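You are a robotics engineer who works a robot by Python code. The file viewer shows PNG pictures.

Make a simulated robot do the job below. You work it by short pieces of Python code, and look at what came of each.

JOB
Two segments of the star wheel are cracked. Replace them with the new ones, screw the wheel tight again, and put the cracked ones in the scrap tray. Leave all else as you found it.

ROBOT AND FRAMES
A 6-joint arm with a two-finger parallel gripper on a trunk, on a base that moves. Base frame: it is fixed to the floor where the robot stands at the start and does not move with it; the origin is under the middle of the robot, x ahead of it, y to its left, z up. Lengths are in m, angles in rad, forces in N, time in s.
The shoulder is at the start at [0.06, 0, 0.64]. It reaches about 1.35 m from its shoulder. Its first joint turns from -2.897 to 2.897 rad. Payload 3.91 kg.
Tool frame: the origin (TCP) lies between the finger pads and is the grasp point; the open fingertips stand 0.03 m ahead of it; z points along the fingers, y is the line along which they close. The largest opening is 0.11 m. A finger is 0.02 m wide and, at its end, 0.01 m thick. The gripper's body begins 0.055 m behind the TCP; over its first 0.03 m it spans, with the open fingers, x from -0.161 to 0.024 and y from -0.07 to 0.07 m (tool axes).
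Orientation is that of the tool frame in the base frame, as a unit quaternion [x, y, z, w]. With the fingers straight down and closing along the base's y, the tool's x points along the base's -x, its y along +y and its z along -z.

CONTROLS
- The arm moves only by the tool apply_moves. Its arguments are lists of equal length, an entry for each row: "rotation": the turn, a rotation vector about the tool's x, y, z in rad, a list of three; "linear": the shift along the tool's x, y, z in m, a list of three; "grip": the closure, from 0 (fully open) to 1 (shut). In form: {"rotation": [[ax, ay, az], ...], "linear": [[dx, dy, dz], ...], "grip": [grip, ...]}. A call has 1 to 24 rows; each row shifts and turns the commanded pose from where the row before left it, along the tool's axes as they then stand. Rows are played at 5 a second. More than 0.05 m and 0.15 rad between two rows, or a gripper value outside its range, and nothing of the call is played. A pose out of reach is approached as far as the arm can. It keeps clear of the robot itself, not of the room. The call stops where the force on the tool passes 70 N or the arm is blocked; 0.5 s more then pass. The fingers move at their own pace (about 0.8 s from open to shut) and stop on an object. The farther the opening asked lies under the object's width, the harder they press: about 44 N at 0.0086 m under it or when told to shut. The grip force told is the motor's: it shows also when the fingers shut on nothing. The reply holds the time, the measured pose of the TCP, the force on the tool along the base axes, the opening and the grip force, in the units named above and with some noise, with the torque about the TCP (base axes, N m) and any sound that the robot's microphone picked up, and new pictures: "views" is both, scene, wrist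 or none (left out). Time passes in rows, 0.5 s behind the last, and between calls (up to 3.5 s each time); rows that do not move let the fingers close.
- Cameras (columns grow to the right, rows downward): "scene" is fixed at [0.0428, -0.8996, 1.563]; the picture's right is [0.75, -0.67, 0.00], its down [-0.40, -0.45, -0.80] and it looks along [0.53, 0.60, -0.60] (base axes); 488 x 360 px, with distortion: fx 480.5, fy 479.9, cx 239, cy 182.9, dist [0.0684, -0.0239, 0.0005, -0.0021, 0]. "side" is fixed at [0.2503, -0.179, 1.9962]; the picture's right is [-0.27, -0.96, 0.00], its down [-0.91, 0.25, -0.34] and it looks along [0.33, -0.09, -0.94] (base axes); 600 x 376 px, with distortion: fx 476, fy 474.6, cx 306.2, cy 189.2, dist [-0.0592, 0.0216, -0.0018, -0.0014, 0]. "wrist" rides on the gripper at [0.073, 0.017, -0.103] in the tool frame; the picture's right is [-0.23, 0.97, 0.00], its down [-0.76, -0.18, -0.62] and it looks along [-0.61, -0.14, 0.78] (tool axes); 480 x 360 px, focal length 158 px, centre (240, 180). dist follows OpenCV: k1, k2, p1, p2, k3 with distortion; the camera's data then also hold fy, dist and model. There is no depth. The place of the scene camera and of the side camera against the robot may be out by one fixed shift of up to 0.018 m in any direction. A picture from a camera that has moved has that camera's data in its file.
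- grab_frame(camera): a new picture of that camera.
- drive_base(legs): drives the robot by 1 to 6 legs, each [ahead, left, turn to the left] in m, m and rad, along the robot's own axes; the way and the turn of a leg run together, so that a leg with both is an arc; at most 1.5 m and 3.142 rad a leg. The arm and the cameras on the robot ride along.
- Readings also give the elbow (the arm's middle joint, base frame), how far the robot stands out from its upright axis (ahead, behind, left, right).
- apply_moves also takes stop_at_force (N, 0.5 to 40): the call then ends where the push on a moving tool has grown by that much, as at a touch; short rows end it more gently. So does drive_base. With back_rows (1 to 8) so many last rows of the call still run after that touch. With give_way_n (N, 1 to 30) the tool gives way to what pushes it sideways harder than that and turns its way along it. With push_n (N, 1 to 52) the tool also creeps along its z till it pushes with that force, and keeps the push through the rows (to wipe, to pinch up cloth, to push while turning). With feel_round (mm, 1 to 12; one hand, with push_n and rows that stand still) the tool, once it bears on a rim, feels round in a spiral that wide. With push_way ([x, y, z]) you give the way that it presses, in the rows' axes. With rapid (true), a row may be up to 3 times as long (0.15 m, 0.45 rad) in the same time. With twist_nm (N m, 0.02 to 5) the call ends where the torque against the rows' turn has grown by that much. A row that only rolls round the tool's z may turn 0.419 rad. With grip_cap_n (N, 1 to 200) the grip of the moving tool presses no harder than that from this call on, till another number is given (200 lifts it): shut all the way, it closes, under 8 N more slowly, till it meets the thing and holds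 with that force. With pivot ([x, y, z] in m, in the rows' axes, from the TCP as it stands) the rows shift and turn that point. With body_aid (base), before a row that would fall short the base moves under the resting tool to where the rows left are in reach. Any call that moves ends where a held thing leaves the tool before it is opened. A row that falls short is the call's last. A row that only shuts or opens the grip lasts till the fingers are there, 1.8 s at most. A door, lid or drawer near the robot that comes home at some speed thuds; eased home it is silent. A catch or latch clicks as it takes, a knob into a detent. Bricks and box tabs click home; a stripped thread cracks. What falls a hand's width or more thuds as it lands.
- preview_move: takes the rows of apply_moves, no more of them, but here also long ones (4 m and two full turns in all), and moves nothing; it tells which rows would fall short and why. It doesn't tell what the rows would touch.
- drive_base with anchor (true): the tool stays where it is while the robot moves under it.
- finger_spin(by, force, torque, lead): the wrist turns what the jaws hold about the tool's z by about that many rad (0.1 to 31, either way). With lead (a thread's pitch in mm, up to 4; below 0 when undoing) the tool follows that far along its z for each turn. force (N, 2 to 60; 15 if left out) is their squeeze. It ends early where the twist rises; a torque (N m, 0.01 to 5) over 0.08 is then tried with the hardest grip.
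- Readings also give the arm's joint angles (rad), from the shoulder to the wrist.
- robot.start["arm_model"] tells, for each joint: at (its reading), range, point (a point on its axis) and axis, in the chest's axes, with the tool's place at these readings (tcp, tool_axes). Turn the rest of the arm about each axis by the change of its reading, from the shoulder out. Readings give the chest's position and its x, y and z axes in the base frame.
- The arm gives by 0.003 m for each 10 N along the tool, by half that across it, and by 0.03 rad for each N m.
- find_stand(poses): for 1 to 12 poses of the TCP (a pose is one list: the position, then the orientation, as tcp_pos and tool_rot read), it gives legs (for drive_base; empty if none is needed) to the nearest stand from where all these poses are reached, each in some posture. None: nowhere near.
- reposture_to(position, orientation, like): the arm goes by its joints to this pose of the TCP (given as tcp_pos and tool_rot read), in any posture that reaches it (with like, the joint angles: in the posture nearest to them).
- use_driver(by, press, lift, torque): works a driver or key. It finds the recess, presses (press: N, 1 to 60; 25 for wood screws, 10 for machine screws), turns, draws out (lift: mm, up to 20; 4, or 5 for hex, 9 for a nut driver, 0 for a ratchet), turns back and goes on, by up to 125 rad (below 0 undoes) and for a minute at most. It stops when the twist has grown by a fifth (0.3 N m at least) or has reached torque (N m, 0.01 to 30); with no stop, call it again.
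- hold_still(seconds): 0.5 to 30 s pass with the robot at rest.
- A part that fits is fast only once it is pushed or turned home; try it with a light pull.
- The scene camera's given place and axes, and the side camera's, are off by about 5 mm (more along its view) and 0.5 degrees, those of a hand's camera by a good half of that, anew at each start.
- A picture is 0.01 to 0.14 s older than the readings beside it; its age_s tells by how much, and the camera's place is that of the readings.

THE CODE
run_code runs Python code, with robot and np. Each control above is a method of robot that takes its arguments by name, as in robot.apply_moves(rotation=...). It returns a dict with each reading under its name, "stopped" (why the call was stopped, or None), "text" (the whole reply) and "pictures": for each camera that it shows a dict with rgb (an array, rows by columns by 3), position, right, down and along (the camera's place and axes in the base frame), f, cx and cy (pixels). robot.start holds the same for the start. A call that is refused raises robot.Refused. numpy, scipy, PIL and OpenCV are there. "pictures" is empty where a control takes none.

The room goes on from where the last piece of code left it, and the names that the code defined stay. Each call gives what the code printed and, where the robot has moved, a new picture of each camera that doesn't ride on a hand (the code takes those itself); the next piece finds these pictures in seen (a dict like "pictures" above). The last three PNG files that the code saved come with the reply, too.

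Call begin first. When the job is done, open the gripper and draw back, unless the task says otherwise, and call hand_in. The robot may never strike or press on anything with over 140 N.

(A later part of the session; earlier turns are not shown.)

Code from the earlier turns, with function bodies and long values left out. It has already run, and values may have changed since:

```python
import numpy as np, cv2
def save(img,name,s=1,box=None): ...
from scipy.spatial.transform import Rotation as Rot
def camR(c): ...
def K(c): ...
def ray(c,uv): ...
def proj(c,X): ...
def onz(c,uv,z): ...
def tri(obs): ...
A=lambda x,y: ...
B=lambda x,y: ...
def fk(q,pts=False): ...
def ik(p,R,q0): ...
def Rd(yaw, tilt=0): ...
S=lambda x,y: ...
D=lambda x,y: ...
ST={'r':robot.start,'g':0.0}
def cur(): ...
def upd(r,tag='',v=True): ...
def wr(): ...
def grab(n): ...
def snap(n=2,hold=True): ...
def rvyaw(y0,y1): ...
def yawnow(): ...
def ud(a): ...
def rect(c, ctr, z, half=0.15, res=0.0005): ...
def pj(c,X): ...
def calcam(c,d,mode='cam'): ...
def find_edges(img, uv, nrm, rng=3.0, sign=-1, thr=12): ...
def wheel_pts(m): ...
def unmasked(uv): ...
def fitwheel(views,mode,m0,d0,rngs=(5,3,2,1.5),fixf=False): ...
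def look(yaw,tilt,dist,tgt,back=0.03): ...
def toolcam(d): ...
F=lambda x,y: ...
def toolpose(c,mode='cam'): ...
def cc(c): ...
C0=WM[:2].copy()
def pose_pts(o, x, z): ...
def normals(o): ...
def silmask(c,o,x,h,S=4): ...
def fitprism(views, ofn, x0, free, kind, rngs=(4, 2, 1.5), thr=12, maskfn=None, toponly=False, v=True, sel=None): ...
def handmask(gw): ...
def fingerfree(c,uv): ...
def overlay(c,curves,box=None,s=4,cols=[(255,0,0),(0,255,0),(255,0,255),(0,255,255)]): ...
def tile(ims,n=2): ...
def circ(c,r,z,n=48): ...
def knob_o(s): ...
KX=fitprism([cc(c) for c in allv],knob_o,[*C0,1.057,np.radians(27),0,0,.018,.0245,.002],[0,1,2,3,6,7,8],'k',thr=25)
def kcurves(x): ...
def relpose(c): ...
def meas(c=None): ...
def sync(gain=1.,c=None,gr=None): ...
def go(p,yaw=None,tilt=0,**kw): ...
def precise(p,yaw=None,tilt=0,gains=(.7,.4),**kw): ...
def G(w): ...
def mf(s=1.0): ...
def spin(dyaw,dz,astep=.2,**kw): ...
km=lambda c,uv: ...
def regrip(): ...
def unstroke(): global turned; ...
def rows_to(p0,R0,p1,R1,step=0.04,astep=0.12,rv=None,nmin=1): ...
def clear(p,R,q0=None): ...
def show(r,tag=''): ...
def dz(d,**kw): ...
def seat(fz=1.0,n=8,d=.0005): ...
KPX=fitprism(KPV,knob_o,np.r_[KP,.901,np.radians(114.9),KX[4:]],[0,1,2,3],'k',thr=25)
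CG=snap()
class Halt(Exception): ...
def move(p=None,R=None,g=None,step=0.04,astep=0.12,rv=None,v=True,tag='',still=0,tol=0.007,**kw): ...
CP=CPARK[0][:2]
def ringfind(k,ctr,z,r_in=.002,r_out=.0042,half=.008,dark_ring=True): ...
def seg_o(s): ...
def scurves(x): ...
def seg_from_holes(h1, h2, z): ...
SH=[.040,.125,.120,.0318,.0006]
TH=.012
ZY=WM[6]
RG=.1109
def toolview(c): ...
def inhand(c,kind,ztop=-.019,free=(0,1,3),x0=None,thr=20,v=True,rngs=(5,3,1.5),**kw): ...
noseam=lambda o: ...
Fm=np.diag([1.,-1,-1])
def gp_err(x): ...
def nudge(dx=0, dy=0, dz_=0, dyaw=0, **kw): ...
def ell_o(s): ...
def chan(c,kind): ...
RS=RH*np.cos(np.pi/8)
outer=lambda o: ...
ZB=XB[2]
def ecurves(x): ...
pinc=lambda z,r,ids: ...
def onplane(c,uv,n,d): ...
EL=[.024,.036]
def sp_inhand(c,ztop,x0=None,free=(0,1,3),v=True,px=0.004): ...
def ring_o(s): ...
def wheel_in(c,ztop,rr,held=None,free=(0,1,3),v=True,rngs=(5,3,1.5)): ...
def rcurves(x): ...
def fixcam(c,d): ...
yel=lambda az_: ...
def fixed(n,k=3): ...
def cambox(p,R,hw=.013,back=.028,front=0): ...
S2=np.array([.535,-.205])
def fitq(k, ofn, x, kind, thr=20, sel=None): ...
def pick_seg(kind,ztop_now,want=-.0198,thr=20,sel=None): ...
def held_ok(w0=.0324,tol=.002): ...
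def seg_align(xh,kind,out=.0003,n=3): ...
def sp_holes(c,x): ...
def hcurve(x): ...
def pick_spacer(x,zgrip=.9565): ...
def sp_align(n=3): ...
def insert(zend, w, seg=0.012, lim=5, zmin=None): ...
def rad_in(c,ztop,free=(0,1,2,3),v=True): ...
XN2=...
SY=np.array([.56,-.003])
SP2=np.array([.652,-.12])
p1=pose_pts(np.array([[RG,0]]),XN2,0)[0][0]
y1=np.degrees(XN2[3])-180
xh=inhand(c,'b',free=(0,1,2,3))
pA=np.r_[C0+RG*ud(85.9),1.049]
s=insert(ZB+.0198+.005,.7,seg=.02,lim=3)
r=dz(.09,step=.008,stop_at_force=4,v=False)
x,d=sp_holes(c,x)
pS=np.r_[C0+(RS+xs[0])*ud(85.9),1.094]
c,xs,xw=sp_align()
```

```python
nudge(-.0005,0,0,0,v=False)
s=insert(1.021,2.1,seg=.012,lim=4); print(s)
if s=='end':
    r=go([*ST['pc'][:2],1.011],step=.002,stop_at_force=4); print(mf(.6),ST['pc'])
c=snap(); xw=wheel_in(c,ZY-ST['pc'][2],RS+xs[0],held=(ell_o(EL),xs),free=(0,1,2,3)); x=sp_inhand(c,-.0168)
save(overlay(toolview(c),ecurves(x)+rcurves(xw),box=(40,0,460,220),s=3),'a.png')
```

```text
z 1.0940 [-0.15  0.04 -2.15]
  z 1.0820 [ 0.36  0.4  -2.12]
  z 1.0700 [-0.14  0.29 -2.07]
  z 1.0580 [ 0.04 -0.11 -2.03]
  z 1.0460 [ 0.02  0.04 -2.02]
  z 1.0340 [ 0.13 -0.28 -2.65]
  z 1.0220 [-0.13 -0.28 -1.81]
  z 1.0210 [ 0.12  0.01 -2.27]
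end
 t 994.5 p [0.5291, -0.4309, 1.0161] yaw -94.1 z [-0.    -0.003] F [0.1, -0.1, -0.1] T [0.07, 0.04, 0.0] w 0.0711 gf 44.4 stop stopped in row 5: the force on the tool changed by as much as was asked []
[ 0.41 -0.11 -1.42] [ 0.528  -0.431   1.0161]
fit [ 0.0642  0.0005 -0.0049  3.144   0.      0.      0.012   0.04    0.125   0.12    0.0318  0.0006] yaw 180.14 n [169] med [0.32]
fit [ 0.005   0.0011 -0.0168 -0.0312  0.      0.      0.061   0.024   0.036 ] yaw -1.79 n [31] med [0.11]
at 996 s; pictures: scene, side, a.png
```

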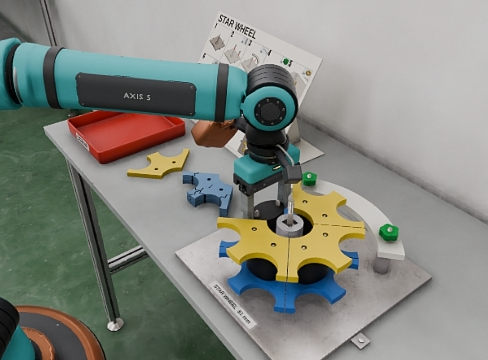

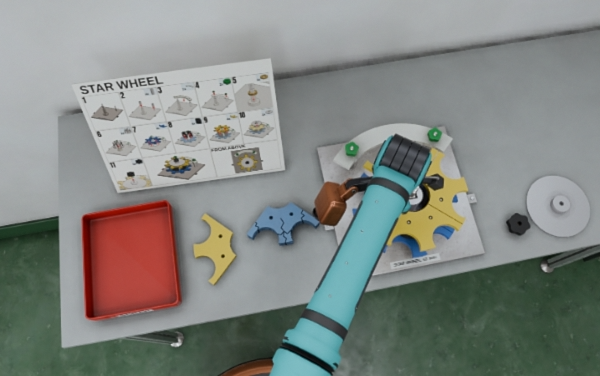

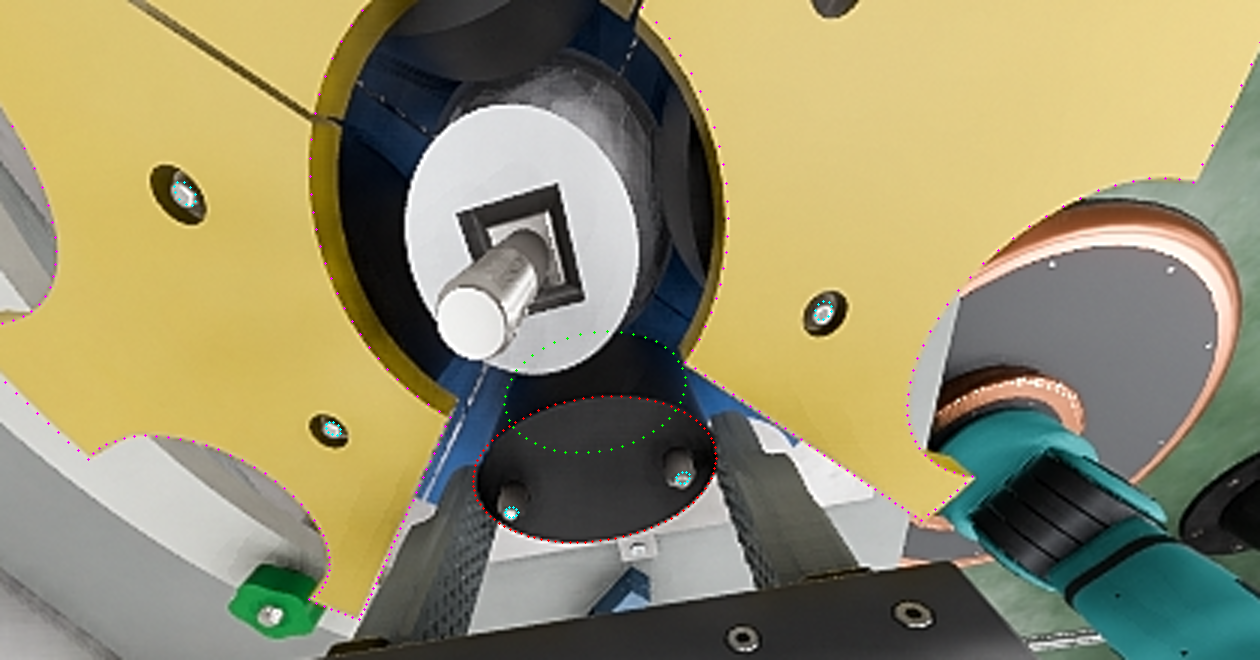

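```python
seat(0.3,n=3)
move(g=G(.078),still=4,v=False); print(mf(.6))
r=nudge(-.022,0,0,0,step=.005,stop_at_force=3,v=False); assert not r['stopped']
r=dz(.04,step=.008,stop_at_force=4,v=False); assert not r['stopped']
go([*ST['pc'][:2],1.10],g=G(.05),v=False)
go([*SY,1.08],265,v=False); go([*SY,1.0],v=False); precise([*SY,.95])
c,xh=pick_seg('y',.891-.95)
dz(.01,step=.004,v=False); print(mf(.6)); go([*SY,1.09],step=.03,v=False)
c=snap(3); xh=inhand(c,'y',free=(0,1,2,3)); print(gp_err(xh)); held_ok()
go([.53,-.33,1.10],266,step=.03,v=False)
pA=np.r_[C0+RG*ud(85.9),1.049]
go(pA+[0,0,.04],v=False); precise(pA)
c,xw=seg_align(xh,'y')
save(overlay(toolview(c),scurves(xh)[:1]+rcurves(xw),box=(80,0,400,200),s=4),'a.png')
```

```text
seat [-0.13  0.68  0.69] pc [ 0.528  -0.431   1.0151] meas [ 0.5293 -0.4306  1.0164]
[ 0.1  -0.04 -0.14]
before [-0.      0.0009 -0.0578] -0.28 0.9861111111111112
mid [-0.0008  0.0003 -0.0357] -0.28 0.9861111111111112
down [-0.0002 -0.     -0.0205] -0.28 0.9791666666666666
grip t 1019.4 p [0.5607, -0.0045, 0.9125] yaw -95.2 z [-0.001  0.001] F [-0.7, 0.3, -0.7] T [0.03, -0.06, 0.02] w 0.0323 gf 43.5 stop None ['mean force: [-0.12, 0.27, 0.08]']
held [-0.0004  0.0005 -0.0204] -0.31396507118107825
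[-0.05  0.21 -0.84]
fit [ 0.1105 -0.0001 -0.0205  3.1355  0.      0.      0.012   0.04    0.125   0.12    0.0318  0.0006] yaw 179.65 n [96] med [0.08]
(array([-0.0004,  0.0006, -0.0205]), np.float64(-0.3486103191199907))
align: holes to pins [ 0.65 -0.27] mm, yaw 0.43 gap over yellow 0.0055
align: holes to pins [-0.45 -0.35] mm, yaw -0.08 gap over yellow 0.0056
align: holes to pins [-0.09  0.13] mm, yaw -0.07 gap over yellow 0.0049
at 1033 s; pictures: scene, side, a.png
```

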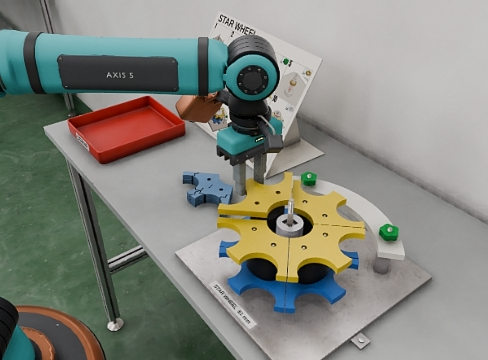

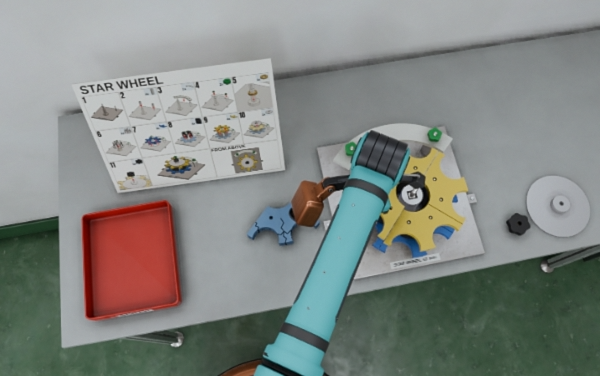

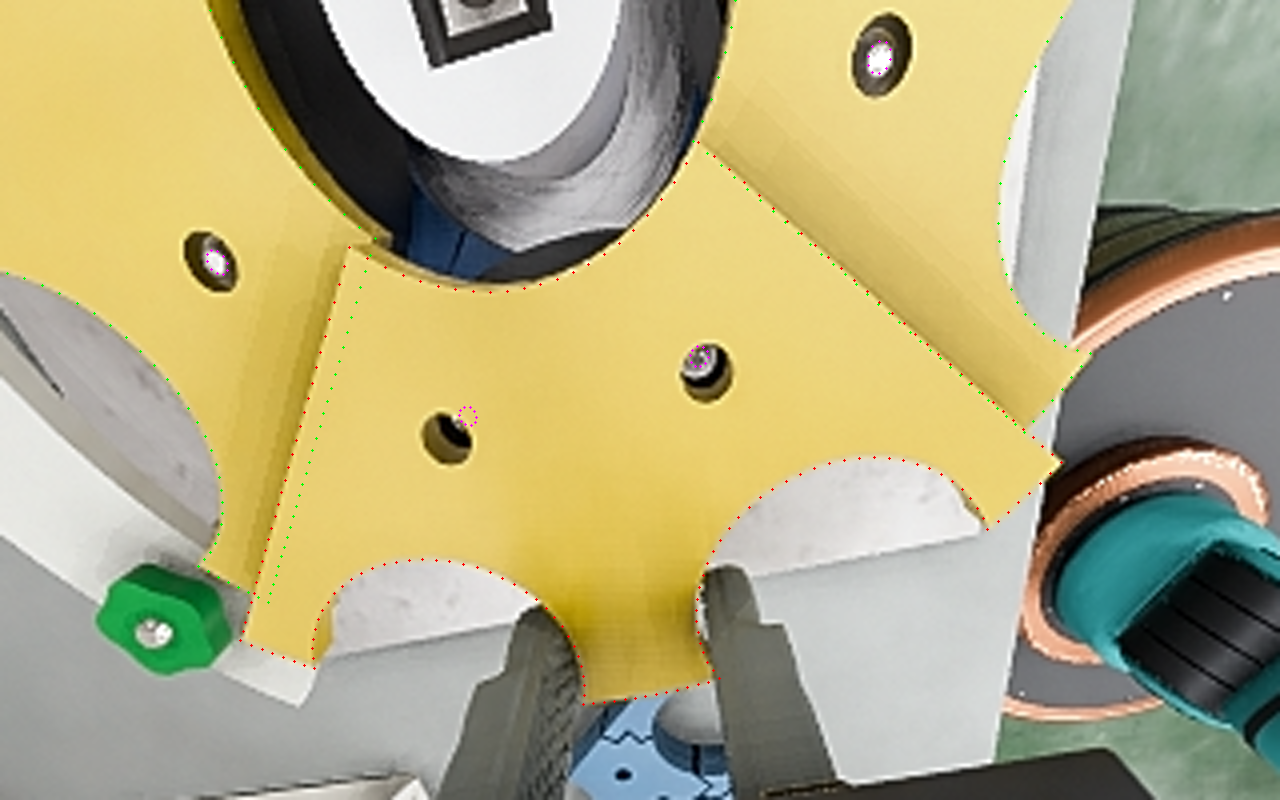

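```python
r=go([*ST['pc'][:2],1.027],step=.002,stop_at_force=3); print(mf(.6),ST['pc'])
c=snap(); xw=wheel_in(c,ZY-ST['pc'][2],RG,held=(seg_o(SH),xh),free=(0,1,2,3)); print('above neighbours',xh[2]-xw[2])
save(overlay(toolview(c),scurves(xh)[:1]+rcurves(xw),box=(80,0,400,200),s=3),'a.png')
assert abs(xh[2]-xw[2])<.001
seat(.3,n=3); move(g=G(.05),still=4,v=False)
r=dz(.03,step=.006,stop_at_force=4,v=False); assert not r['stopped']
go([*ST['pc'][:2],1.12],g=G(.09),v=False)
go([*C0,1.12],130,v=False); sync(.7); WV=[]
for z in (1.12,1.10):
    go([*C0,z],130,v=False); WV.append(snap())
save(WV[1],'b.png',3,(60,0,420,220))
go([*C0,1.12],v=False); go([.45,-.72,1.10],g=G(.062),v=False); go([*CP,1.0],v=False); precise([*CP,.96],130)
c=snap(); k=cc(c)
save(overlay(k,[circ(CP,.0804,.8855),circ(CP,.021,.902),circ(CP,.0057,.902,12)],box=(100,0,380,220),s=4),'c.png')
```

```text
t 1035.8 p [0.531, -0.3846, 1.0319] yaw -93.6 z [0.    0.003] F [-0.6, -0.3, -0.6] T [0.04, -0.02, 0.01] w 0.0323 gf 44.0 stop stopped in row 11: the force on the tool changed by as much as was asked []
[ 0.06 -0.12 -1.12] [ 0.5313 -0.3837  1.0319]
fit [ 0.1106 -0.0006 -0.02    3.1359  0.      0.      0.012   0.04    0.125   0.12    0.0318  0.0006] yaw 179.67 n [71] med [0.11]
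above neighbours -0.00044716289368693443
seat [0.37 0.18 0.69] pc [ 0.5313 -0.3837  1.0309] meas [ 0.531  -0.3843  1.0317]
at 1059 s; pictures: scene, side, a.png, b.png, c.png
```

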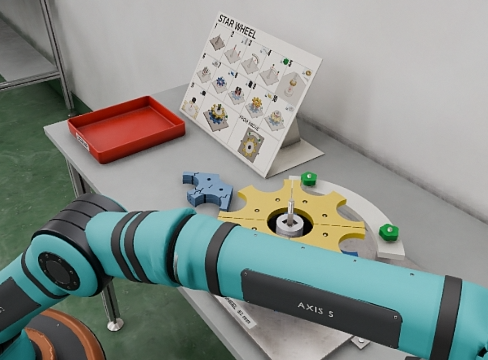

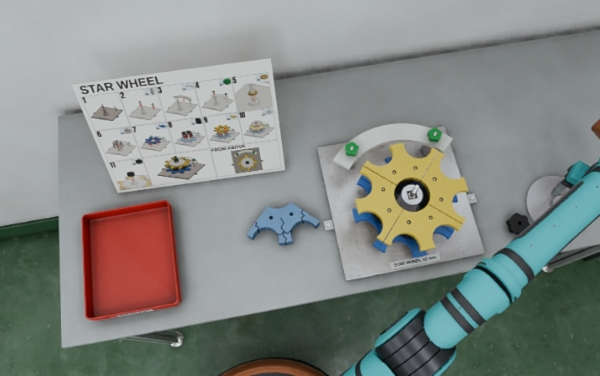

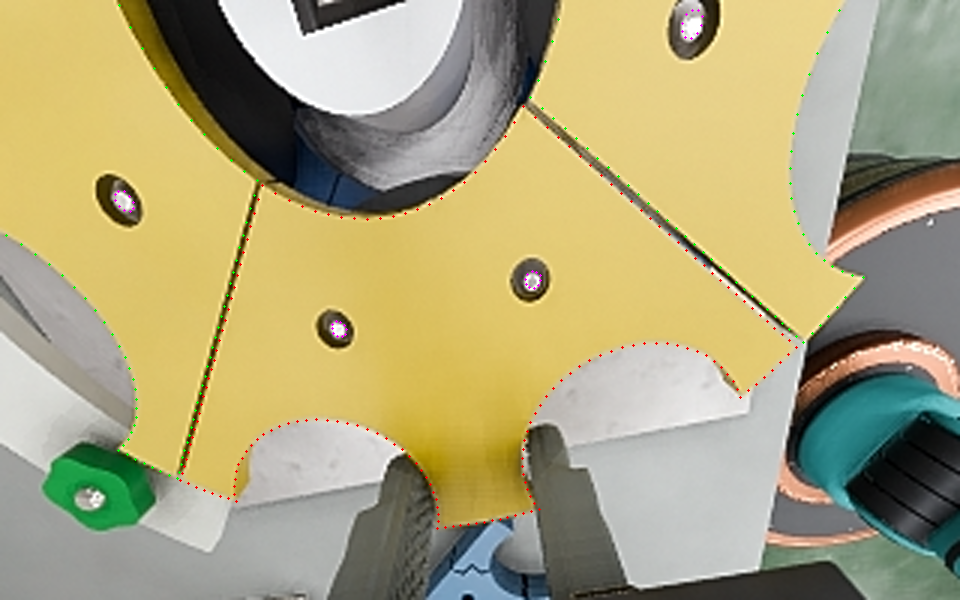

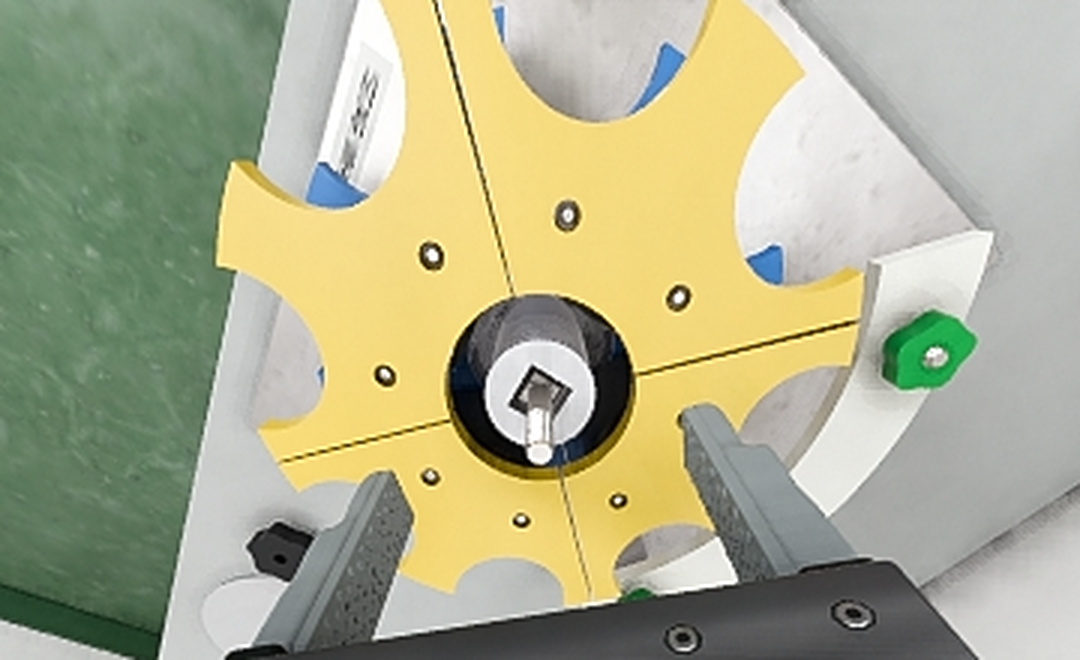

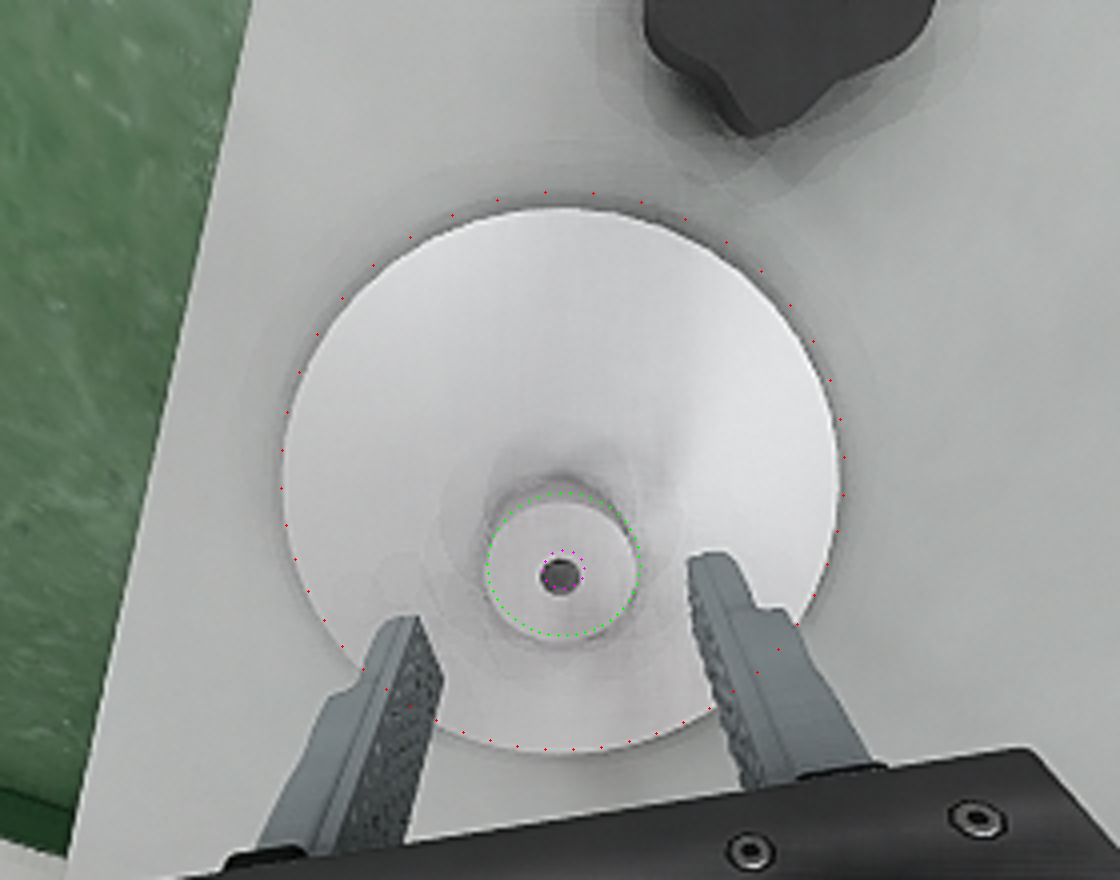

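```python
def disc_o(s):
    a=np.radians(np.arange(0,360,3.)); return np.stack([s[0]*np.cos(a),s[1-1]*np.sin(a)],1)
def dark_hole(c,ctr,half=.010,rin=.0058):
    k=toolview(c); ctr=np.array(ctr,float)
    for it in range(3):
        res=.0002; im=rect(k,ctr[:2],ctr[2],half=half,res=res).astype(np.float32).mean(2)
        n=im.shape[0]; g=(np.arange(n)+.5)*res-half; rr=np.hypot(*np.meshgrid(g,g))
        bg=np.median(im[(rr>rin+.002)&(rr<half)]); lo=np.percentile(im[rr<rin],60 if it else 30); wgt=np.clip(((bg-im)/(bg-lo)-.3)/.3,0,1)*(rr<half-.001)
        ctr=np.array([ctr[0]-(wgt.sum(1)@g)/wgt.sum(),ctr[1]-(wgt.sum(0)@g)/wgt.sum(),ctr[2]])
    return ctr,np.sqrt(wgt.sum()*res*res/np.pi)
def cover_in(c,ztop,kind='w',x0=(0,0),free=(0,1,2),thr=8):
    return fitprism([toolview(c)],disc_o,np.r_[x0,ztop,0,0,0,.005,.0804],free,kind,thr=thr,toponly=True,rngs=(4,2,1.5))
x=cover_in(c,.8855-.96,x0=(-.002,0)); print(dark_hole(c,[x[0],x[1],x[2]+.016]))
nudge(x[0],x[1]-.0006,0,0,v=False)
r=dz(x[2]+.0335,step=.005,stop_at_force=4); assert not r['stopped']
c=snap(); x=cover_in(c,-.0335); print(dark_hole(c,[x[0],x[1],x[2]+.016])); assert np.hypot(*x[:2])<.003
if np.hypot(x[0],x[1]-.0006)>.0007: nudge(x[0],x[1]-.0006,0,0,v=False)
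move(g=G(.047),still=2,v=False); move(g=1,still=5,tag='grip'); held_ok(.0416)
c=snap(3); xc=cover_in(c,-.0335); hc=dark_hole(c,[xc[0],xc[1],xc[2]+.016]); print(hc)
dz(.012,step=.004,v=False); print(mf(.6)); dz(.06,step=.015,v=False)
c=snap(3); print(dark_hole(c,[xc[0],xc[1],xc[2]+.016]))
save(overlay(toolview(c),[circ(xc[:2],.0804,xc[2]),circ(xc[:2],.021,xc[2]+.016),circ(xc[:2],.0057,xc[2]+.016,12)],box=(100,0,380,220),s=4),'a.png')
```

```text
fit [-0.0018 -0.     -0.0757  0.      0.      0.      0.005   0.0804] yaw 0.00 n [97] med [0.12]
(array([-0.002 ,  0.0002, -0.0597]), np.float32(0.005621472))
 t 1062.2 p [0.4329, -0.8785, 0.9154] yaw 130.2 z [0.003 0.001] F [0.2, 0.6, -0.5] T [0.03, 0.02, 0.0] w 0.0623 gf 0.1 stop None []
fit [-0.0001  0.0008 -0.0324  0.      0.      0.      0.005   0.0804] yaw 0.00 n [72] med [0.13]
(array([-0.0001,  0.001 , -0.0164]), np.float32(0.0055814665))
grip t 1065.3 p [0.4334, -0.8788, 0.9156] yaw 129.6 z [0. 0.] F [-1.1, -1.1, 1.5] T [-0.34, 0.46, 0.02] w 0.0412 gf 43.6 stop None ['mean force: [-0.18, 0.37, 1.28]']
fit [ 0.0002  0.0004 -0.0324  0.      0.      0.      0.005   0.0804] yaw 0.00 n [81] med [0.13]
(array([ 0.0003,  0.0007, -0.0164]), np.float32(0.005628213))
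[-0.43  0.13 -3.79]
(array([ 0.0003,  0.0007, -0.0164]), np.float32(0.0056268605))
at 1069 s; pictures: scene, side, a.png
```

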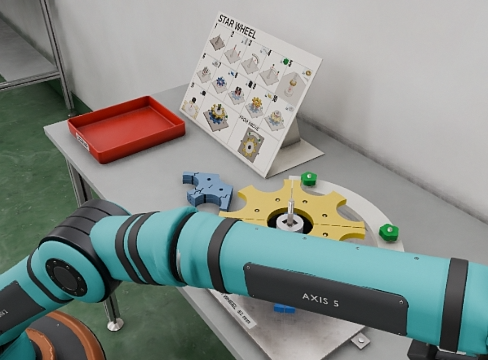

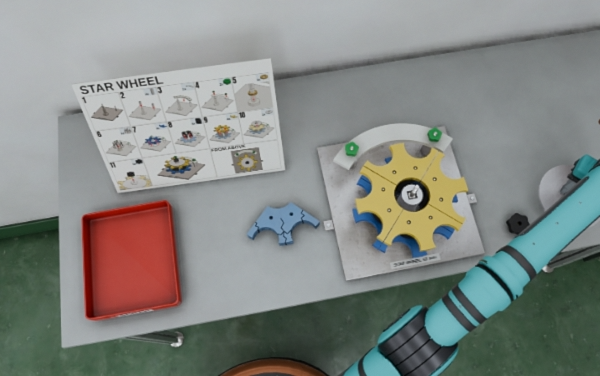

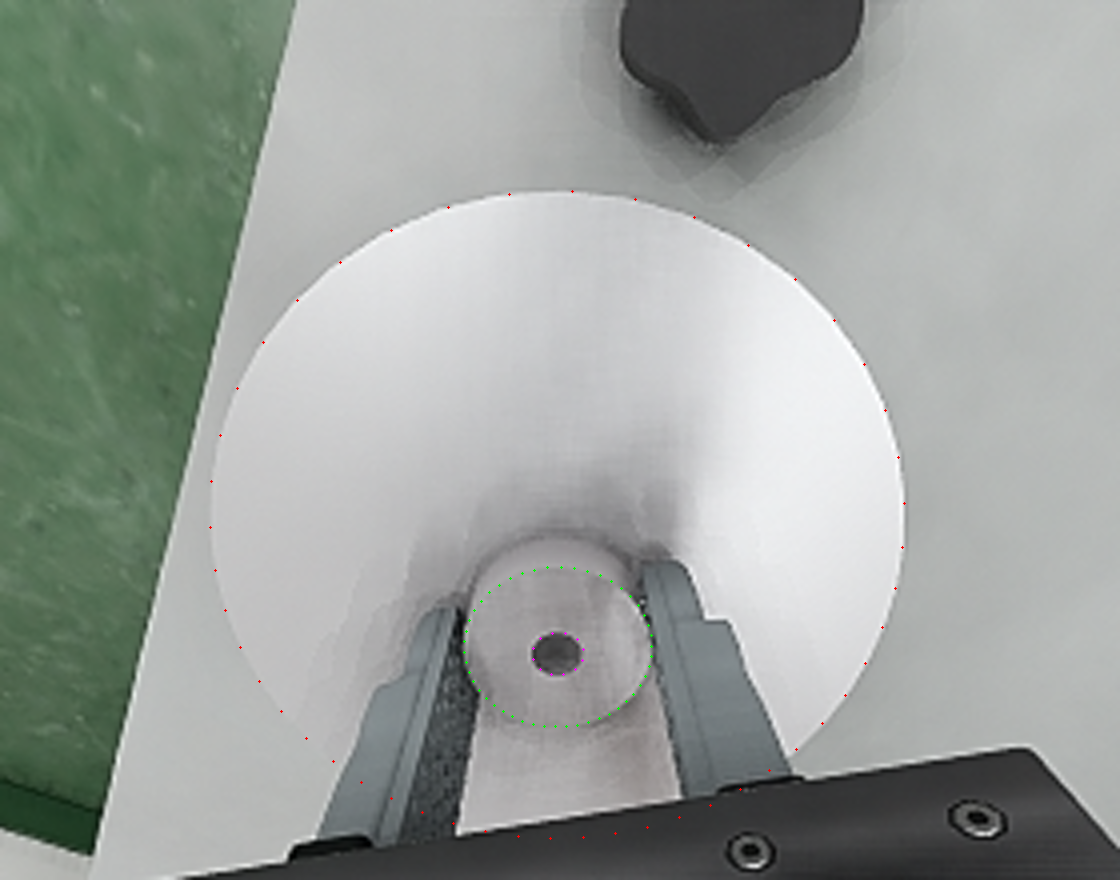

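```python
def full_o(s):
    o=seg_o(s); parts=[]
    for k in range(4):
        a=k*np.pi/2; Rk=np.array([[np.cos(a),-np.sin(a)],[np.sin(a),np.cos(a)]]); parts.append((o@Rk.T)[30:129])
    return np.vstack(parts)
def wheel_full(c,held=None,v=True):
    k=toolview(c); M=handmask(c['gw']); p,R=meas(c)
    if held is not None: M=M|cv2.dilate(silmask(k,held[0],held[1],held[1][6],S=1),np.ones((7,7),np.uint8))
    def mk(c_,uv):
        u=np.clip(np.round(uv).astype(int),0,[479,359]); return M[u[:,1],u[:,0]]==0
    Rt=R@Fm; t=Rt.T@(np.r_[C0,ZY]-p); Rw=Rot.from_matrix(Rt.T).as_matrix(); zz=Rw[:,2]
    x=np.r_[t,np.radians(-4.4)-np.arctan2(R[1,0],R[0,0]),-zz[1],zz[0],TH,SH]
    x=fitprism([k],full_o,x,[0,1,2,3],'y',thr=20,rngs=(4,2,1.5),maskfn=mk,v=v,toponly=True)
    return x,zz
for c_ in WV+[CG]:
    held=(disc_o([.0804]),np.r_[0,0,-.0335,0,0,0,.005]) if c_ is CG else None
    x,zz=wheel_full(c_,held,v=False); p,R=meas(c_); print('wheel in tool',x[:3],'world',p+R@Fm@x[:3])
go([.45,-.74,1.10],step=.03,v=False); go([.48,-.66,1.125],step=.03,v=False); go([*C0,1.125],step=.03,v=False); held_ok(.0412)
precise([*C0,1.104],130)
def cover_align(n=3):
    for i in range(n):
        c=snap(3); xw,zz=wheel_full(c,(disc_o([.0804]),xc),v=False); stud=xw[:3]+zz*(1.060-ZY)
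        h=dark_hole(c,[xc[0],xc[1],xc[2]+.016])[0]; e=stud-np.r_[h[:2],xc[2]-.0055]; p,R=meas(c)
        print('stud - hole',np.round(e*1e3,2),'by readings',np.round((Fm@R.T@(np.r_[C0,1.06]-p)-np.r_[h[:2],xc[2]-.0055])*1e3,2),'tilt',zz[:2])
        assert np.hypot(*e[:2])<.005
        if np.hypot(*e[:2])<.0005: break
        if i<n-1: nudge(e[0],e[1],0,0,v=False)
    return c,xw
c,xw=cover_align()
save(overlay(toolview(c),[pose_pts(full_o(SH),xw,0)[0],circ(xc[:2],.0804,xc[2])],box=(100,0,380,220),s=4),'a.png')
```

```text
wheel in tool [ 0.0002 -0.0002 -0.1079] world [ 0.5248 -0.4939  1.0113]
wheel in tool [-0.0004 -0.0004 -0.0885] world [ 0.5245 -0.4942  1.0117]
wheel in tool [ 0.0002  0.0001 -0.0382] world [ 0.5244 -0.4938  1.0116]
stud - hole [-0.31 -1.03 -5.85] by readings [ 0.06 -1.72 -6.8 ] tilt [0.0008 0.0029]
stud - hole [ 0.12 -0.06 -5.27] by readings [-0.22  0.18 -5.6 ] tilt [0.0003 0.0032]
at 1078 s; pictures: scene, side, a.png
```

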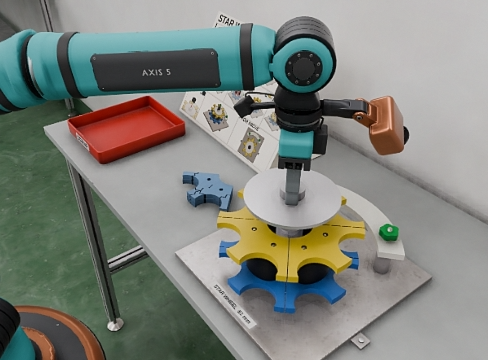

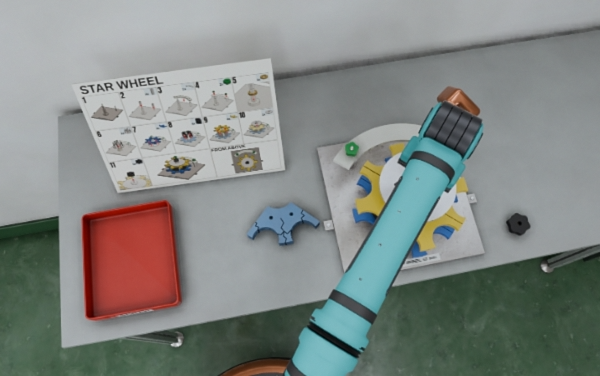

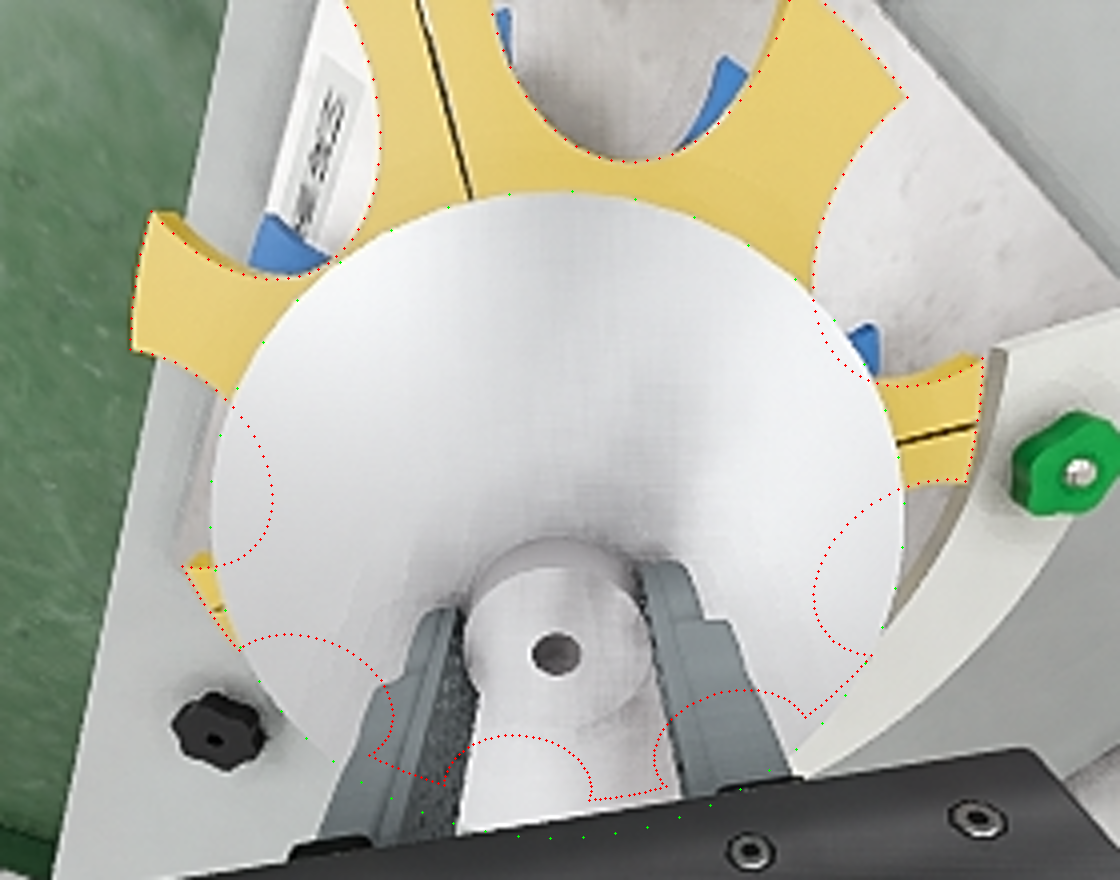

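```python
s=insert(1.054,3.8,seg=.012,lim=4); print(s)
if s=='end':
    r=go([*ST['pc'][:2],1.044],step=.002,stop_at_force=5); print(mf(.6),ST['pc'])
c=snap(3); xw,zz=wheel_full(c,(disc_o([.0804]),xc)); print('cover top over yellow',xc[2]-xw[2])
save(overlay(toolview(c),[pose_pts(full_o(SH),xw,0)[0],circ(xc[:2],.0804,xc[2])],box=(100,0,380,220),s=3),'a.png')
```

```text
z 1.1040 [-0.03 -0.07 -3.72]
  z 1.0920 [-0.01 -0.3  -3.88]
  z 1.0800 [-0.53  0.23 -3.57]
  z 1.0680 [-1.36 -1.62 -3.17]
  z 1.0560 [-0.28 -0.54 -3.67]
  z 1.0540 [-0.16 -0.38 -3.85]
end
 t 1091.4 p [0.5242, -0.4941, 1.049] yaw 130.2 z [-0.004  0.002] F [-1.8, 1.7, -3.7] T [0.03, -0.06, 0.02] w 0.0412 gf 43.9 stop stopped in row 5: the force on the tool changed by as much as was asked []
[-1.6  -0.22 -4.16] [ 0.5252 -0.4941  1.0491]
fit [ 0.0007  0.0009 -0.0378 -2.3386 -0.0037  0.002   0.012   0.04    0.125   0.12    0.0318  0.0006] yaw -133.99 n [140] med [0.18]
cover top over yellow 0.005421509261800024
at 1093 s; pictures: scene, side, a.png
```

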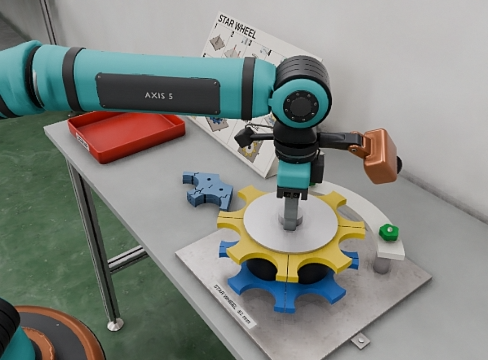

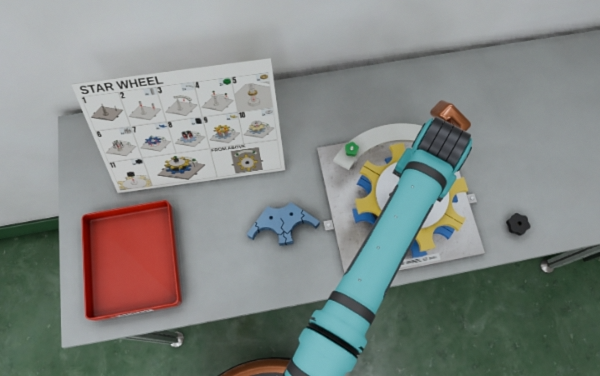

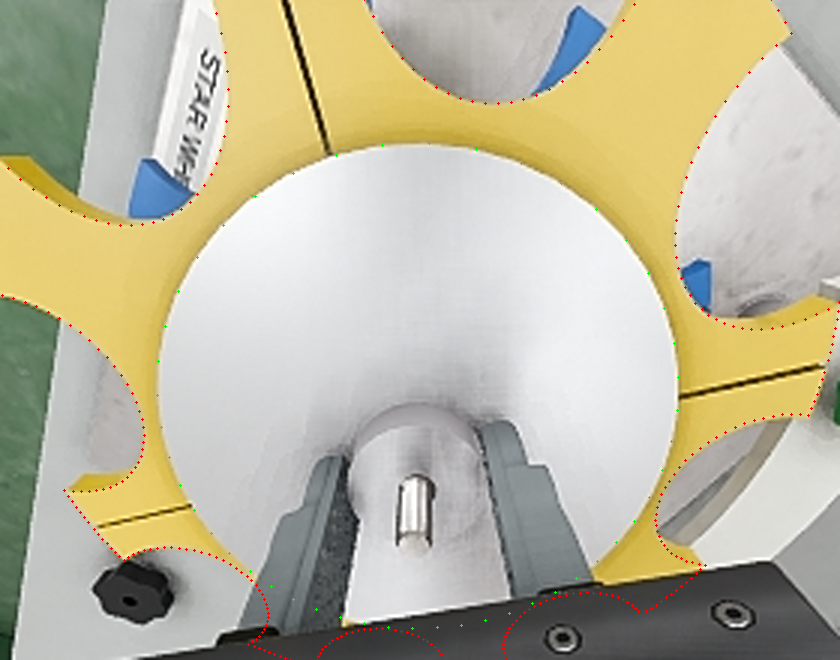

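```python
seat(.3,n=5); move(g=G(.06),still=4,v=False)
r=dz(.05,step=.006,stop_at_force=4,v=False); assert not r['stopped']
go([*C0,1.12],g=G(.075),v=False); go([*KPX[:2],1.09],114.4,v=False); go([*KPX[:2],.99],v=False); precise([*KPX[:2],.95])
def knob_in(c,ztop,x0=(0,0),free=(0,1,2,3),ang=0,v=True):
    return fitprism([toolview(c)],knob_o,np.r_[x0,ztop,np.radians(ang),0,0,KX[6:]],free,'kb',thr=12,rngs=(4,2,1.5),maskfn=km,v=v)
c=snap(); x=knob_in(c,.9025-.95,free=(0,1,3)); save(overlay(toolview(c),kcurves(x)[:2],box=(140,60,340,220),s=4),'a.png'); assert np.hypot(*x[:2])<.004 and abs(x[3])<.1
nudge(x[0],x[1]-.0006,0,np.degrees(x[3]),v=False)
r=go([*ST['pc'][:2],.9135],step=.005,stop_at_force=3); assert not r['stopped']
c=snap(); x=knob_in(c,-.011,free=(0,1,3)); assert np.hypot(*x[:2])<.003
if np.hypot(x[0],x[1]-.0006)>.0006: nudge(x[0],x[1]-.0006,0,0,v=False)
move(g=G(.058),still=2,v=False); move(g=1,still=5,tag='grip'); held_ok(.0513)
dz(.012,step=.004,v=False); print(mf(.6)); dz(.05,step=.015,v=False)
c=snap(3); xk=knob_in(c,-.011,free=(0,1,3)); xk2=knob_in(c,-.011); print(dark_hole(c,xk[:3],rin=.005))
save(overlay(toolview(c),kcurves(xk)[:2]+[circ(xk[:2],.0055,xk[2],12)],box=(170,100,310,220),s=6),'b.png')
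```

```text
seat [ 0.95 -0.97  1.45] pc [ 0.5252 -0.4941  1.0476] meas [ 0.5247 -0.4939  1.0489]
fit [-0.0004 -0.0003 -0.0475  0.0018  0.      0.      0.0168  0.0245  0.002 ] yaw 0.10 n [116] med [0.23]
 t 1111.5 p [0.4163, -0.7552, 0.9146] yaw 114.3 z [-0.001 -0.002] F [0.8, 0.3, 1.0] T [0.02, -0.01, -0.01] w 0.0745 gf 0.1 stop None []
fit [ 0.0008  0.0008 -0.011  -0.0021  0.      0.      0.0168  0.0245  0.002 ] yaw -0.12 n [70] med [0.23]
grip t 1115.3 p [0.4142, -0.7551, 0.9141] yaw 114.5 z [-0.006  0.002] F [-0.5, 0.0, 2.1] T [0.0, 0.02, 0.01] w 0.0515 gf 43.7 stop None ['mean force: [-0.27, 0.48, 1.49]']
[ 0.08  0.4  -0.58]
fit [-0.0003  0.0007 -0.011   0.0027  0.      0.      0.0168  0.0245  0.002 ] yaw 0.16 n [49] med [0.15]
fit [ 0.      0.0006 -0.0101  0.0022  0.      0.      0.0168  0.0245  0.002 ] yaw 0.13 n [46] med [0.11]
(array([-0.0004,  0.0009, -0.011 ]), np.float32(0.005300926))
at 1119 s; pictures: scene, side, a.png, b.png
```

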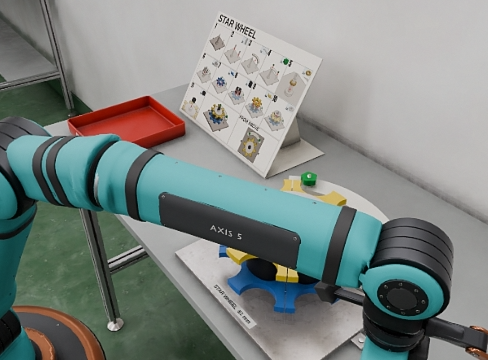

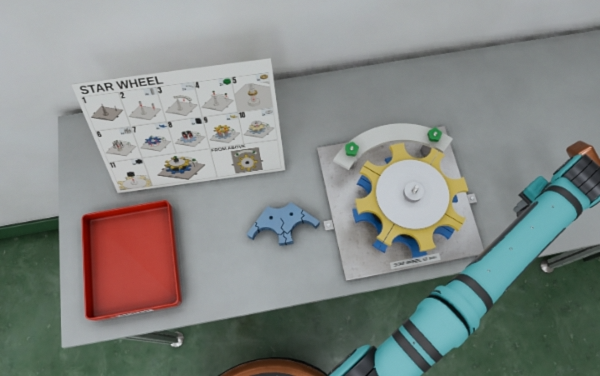

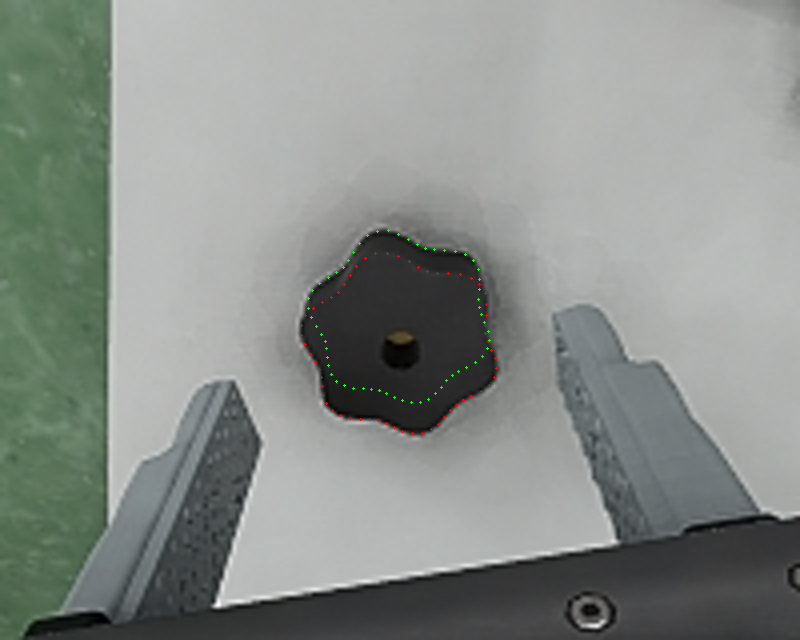

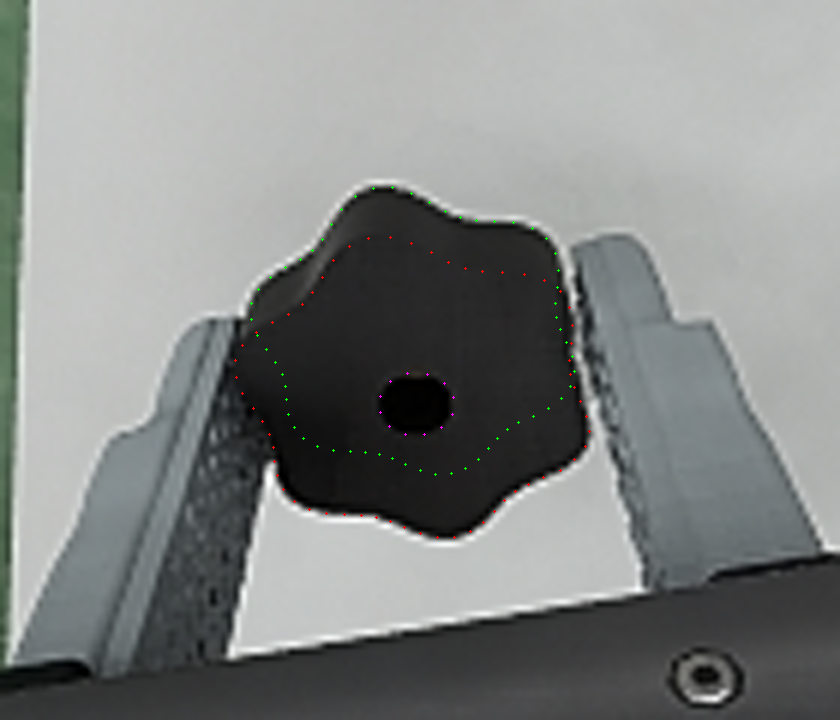

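```python
xk=np.r_[-.0002,.0007,-.0105,xk[3:]]
go([*KPX[:2],1.10],step=.03,v=False); go([.47,-.62,1.13],204.9,step=.03,v=False); go([*C0,1.13],294.9,step=.03,v=False); held_ok(.0513)
precise([*C0,1.10],294.9)
def knob_align(n=3):
    for i in range(n):
        c=snap(3); x=knob_in(c,-.0105,free=(0,1,3),v=False); xw,zz=wheel_full(c,(knob_o(KX[7:]),x),v=False); stud=xw[:3]+zz*(1.060-ZY)
        b=np.r_[x[:2],x[2]-.0235]; e=stud-b; p,R=meas(c)
        print('stud - hole',np.round(e*1e3,2),'by readings',np.round((Fm@R.T@(np.r_[C0,1.06]-p)-b)*1e3,2),'tilt',zz[:2],'knob',x[:2])
        assert np.hypot(*e[:2])<.005
        if np.hypot(*e[:2])<.0004: break
        if i<n-1: nudge(e[0],e[1],0,0,v=False)
    return c,xw
c,xw=knob_align(4)
save(overlay(toolview(c),[pose_pts(full_o(SH),xw,0)[0]],box=(100,0,380,220),s=3),'a.png')
s=insert(1.078,.65,seg=.008,lim=3); print(s)
if s=='end':
    r=go([*ST['pc'][:2],1.066],step=.0015,stop_at_force=4); print(mf(.6),ST['pc'])
c=snap(3); save(c,'b.png',5,(160,100,320,220))
```

```text
stud - hole [ 0.43 -0.75 -5.54] by readings [ 0.11 -1.1  -6.44] tilt [0.0027 0.0011] knob [-0.      0.0006]
stud - hole [ 0.13  0.34 -5.13] by readings [-0.32  0.8  -4.86] tilt [0.0028 0.0005] knob [-0.      0.0006]
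  z 1.1000 [ 0.14  0.08 -1.07]
 t 1133.6 p [0.5248, -0.4956, 1.094] yaw -65.1 z [ 0. -0.] F [-0.9, 2.2, -1.4] T [0.12, 0.01, 0.02] w 0.0515 gf 43.8 stop stopped in row 4: the force on the tool changed by as much as was asked []
  z 1.0943 [-0.34  0.43 -0.38]
 t 1135.8 p [0.5249, -0.4953, 1.0938] yaw -65.1 z [-0.003 -0.001] F [-1.5, 2.2, -1.4] T [0.03, 0.05, 0.05] w 0.0515 gf 43.4 stop stopped in row 3: the force on the tool changed by as much as was asked []
blocked
at 1137 s; pictures: scene, side, a.png, b.png
```

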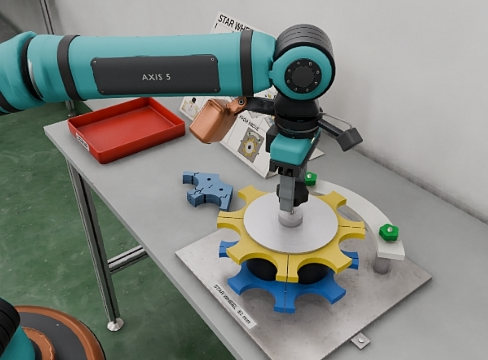

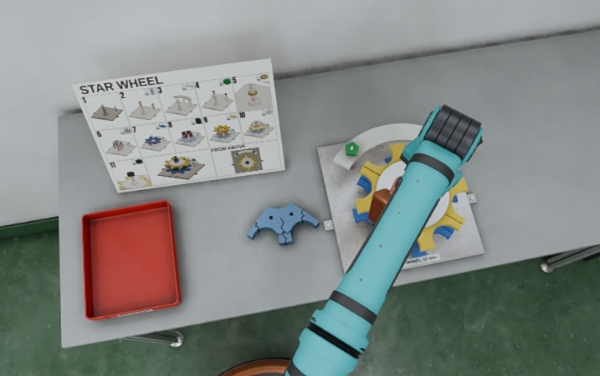

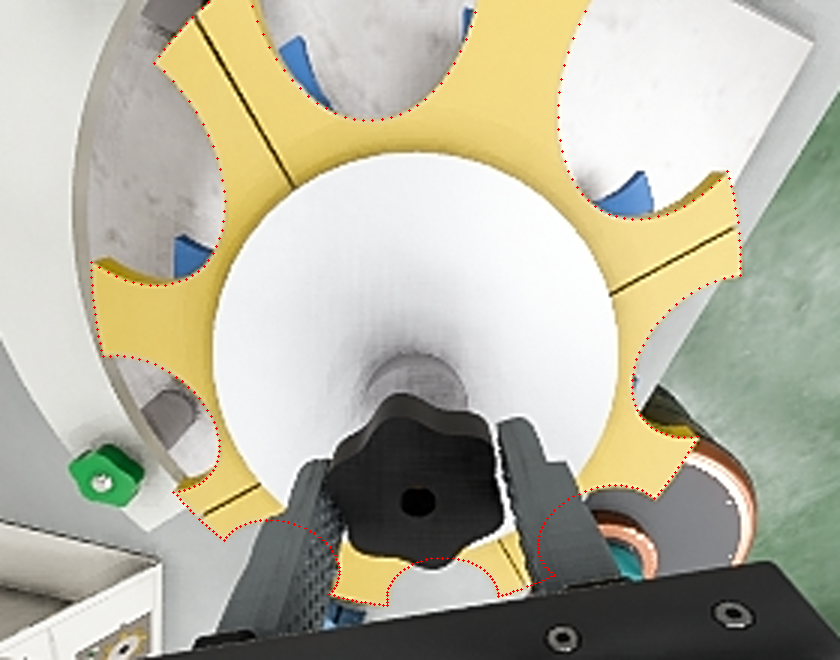

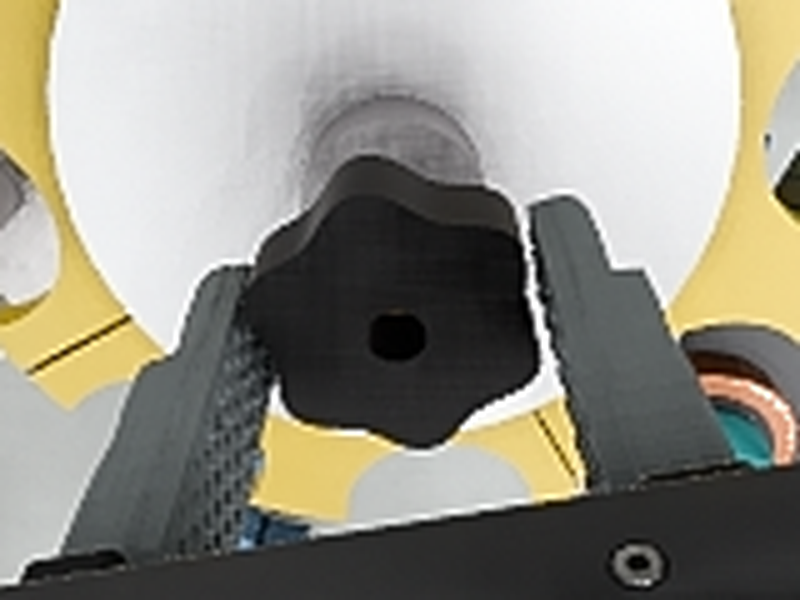

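```python
move(ST['pc']+[-.0004,.0007,0],v=False)
s=insert(1.078,.65,seg=.005,lim=5); print(s)
if s=='end':
    r=go([*ST['pc'][:2],1.066],step=.0015,stop_at_force=4); print(mf(.6),ST['pc'])
c=snap(3); save(c,'b.png',5,(160,100,320,220)); x=knob_in(c,-.0105,free=(0,1,2,3)); xw,zz=wheel_full(c,(knob_o(KX[7:]),x)); print('knob top',x[2]-xw[2]+ZY)
```

```text
z 1.0939 [-0.03  0.   -0.77]
  z 1.0889 [ 0.6  -0.04 -0.46]
  z 1.0839 [ 0.13  0.   -0.58]
  z 1.0789 [ 0.6   0.31 -1.03]
  z 1.0780 [-0.26 -0.11 -0.82]
end
 t 1146.3 p [0.5248, -0.4934, 1.0732] yaw -65.0 z [ 0.004 -0.   ] F [-1.6, 1.9, -0.9] T [0.09, -0.02, 0.02] w 0.0515 gf 44.1 stop stopped in row 6: the force on the tool changed by as much as was asked []
[-1.33  2.21 -1.55] [ 0.5238 -0.4941  1.0733]
fit [ 0.0003  0.0006 -0.0103  0.016   0.      0.      0.0168  0.0245  0.002 ] yaw 0.92 n [36] med [0.19]
fit [ 0.0005  0.0001 -0.0623  1.0657 -0.0033  0.0021  0.012   0.04    0.125   0.12    0.0318  0.0006] yaw 61.06 n [165] med [0.14]
knob top 1.0631229661648118
at 1148 s; pictures: scene, side, b.png
```

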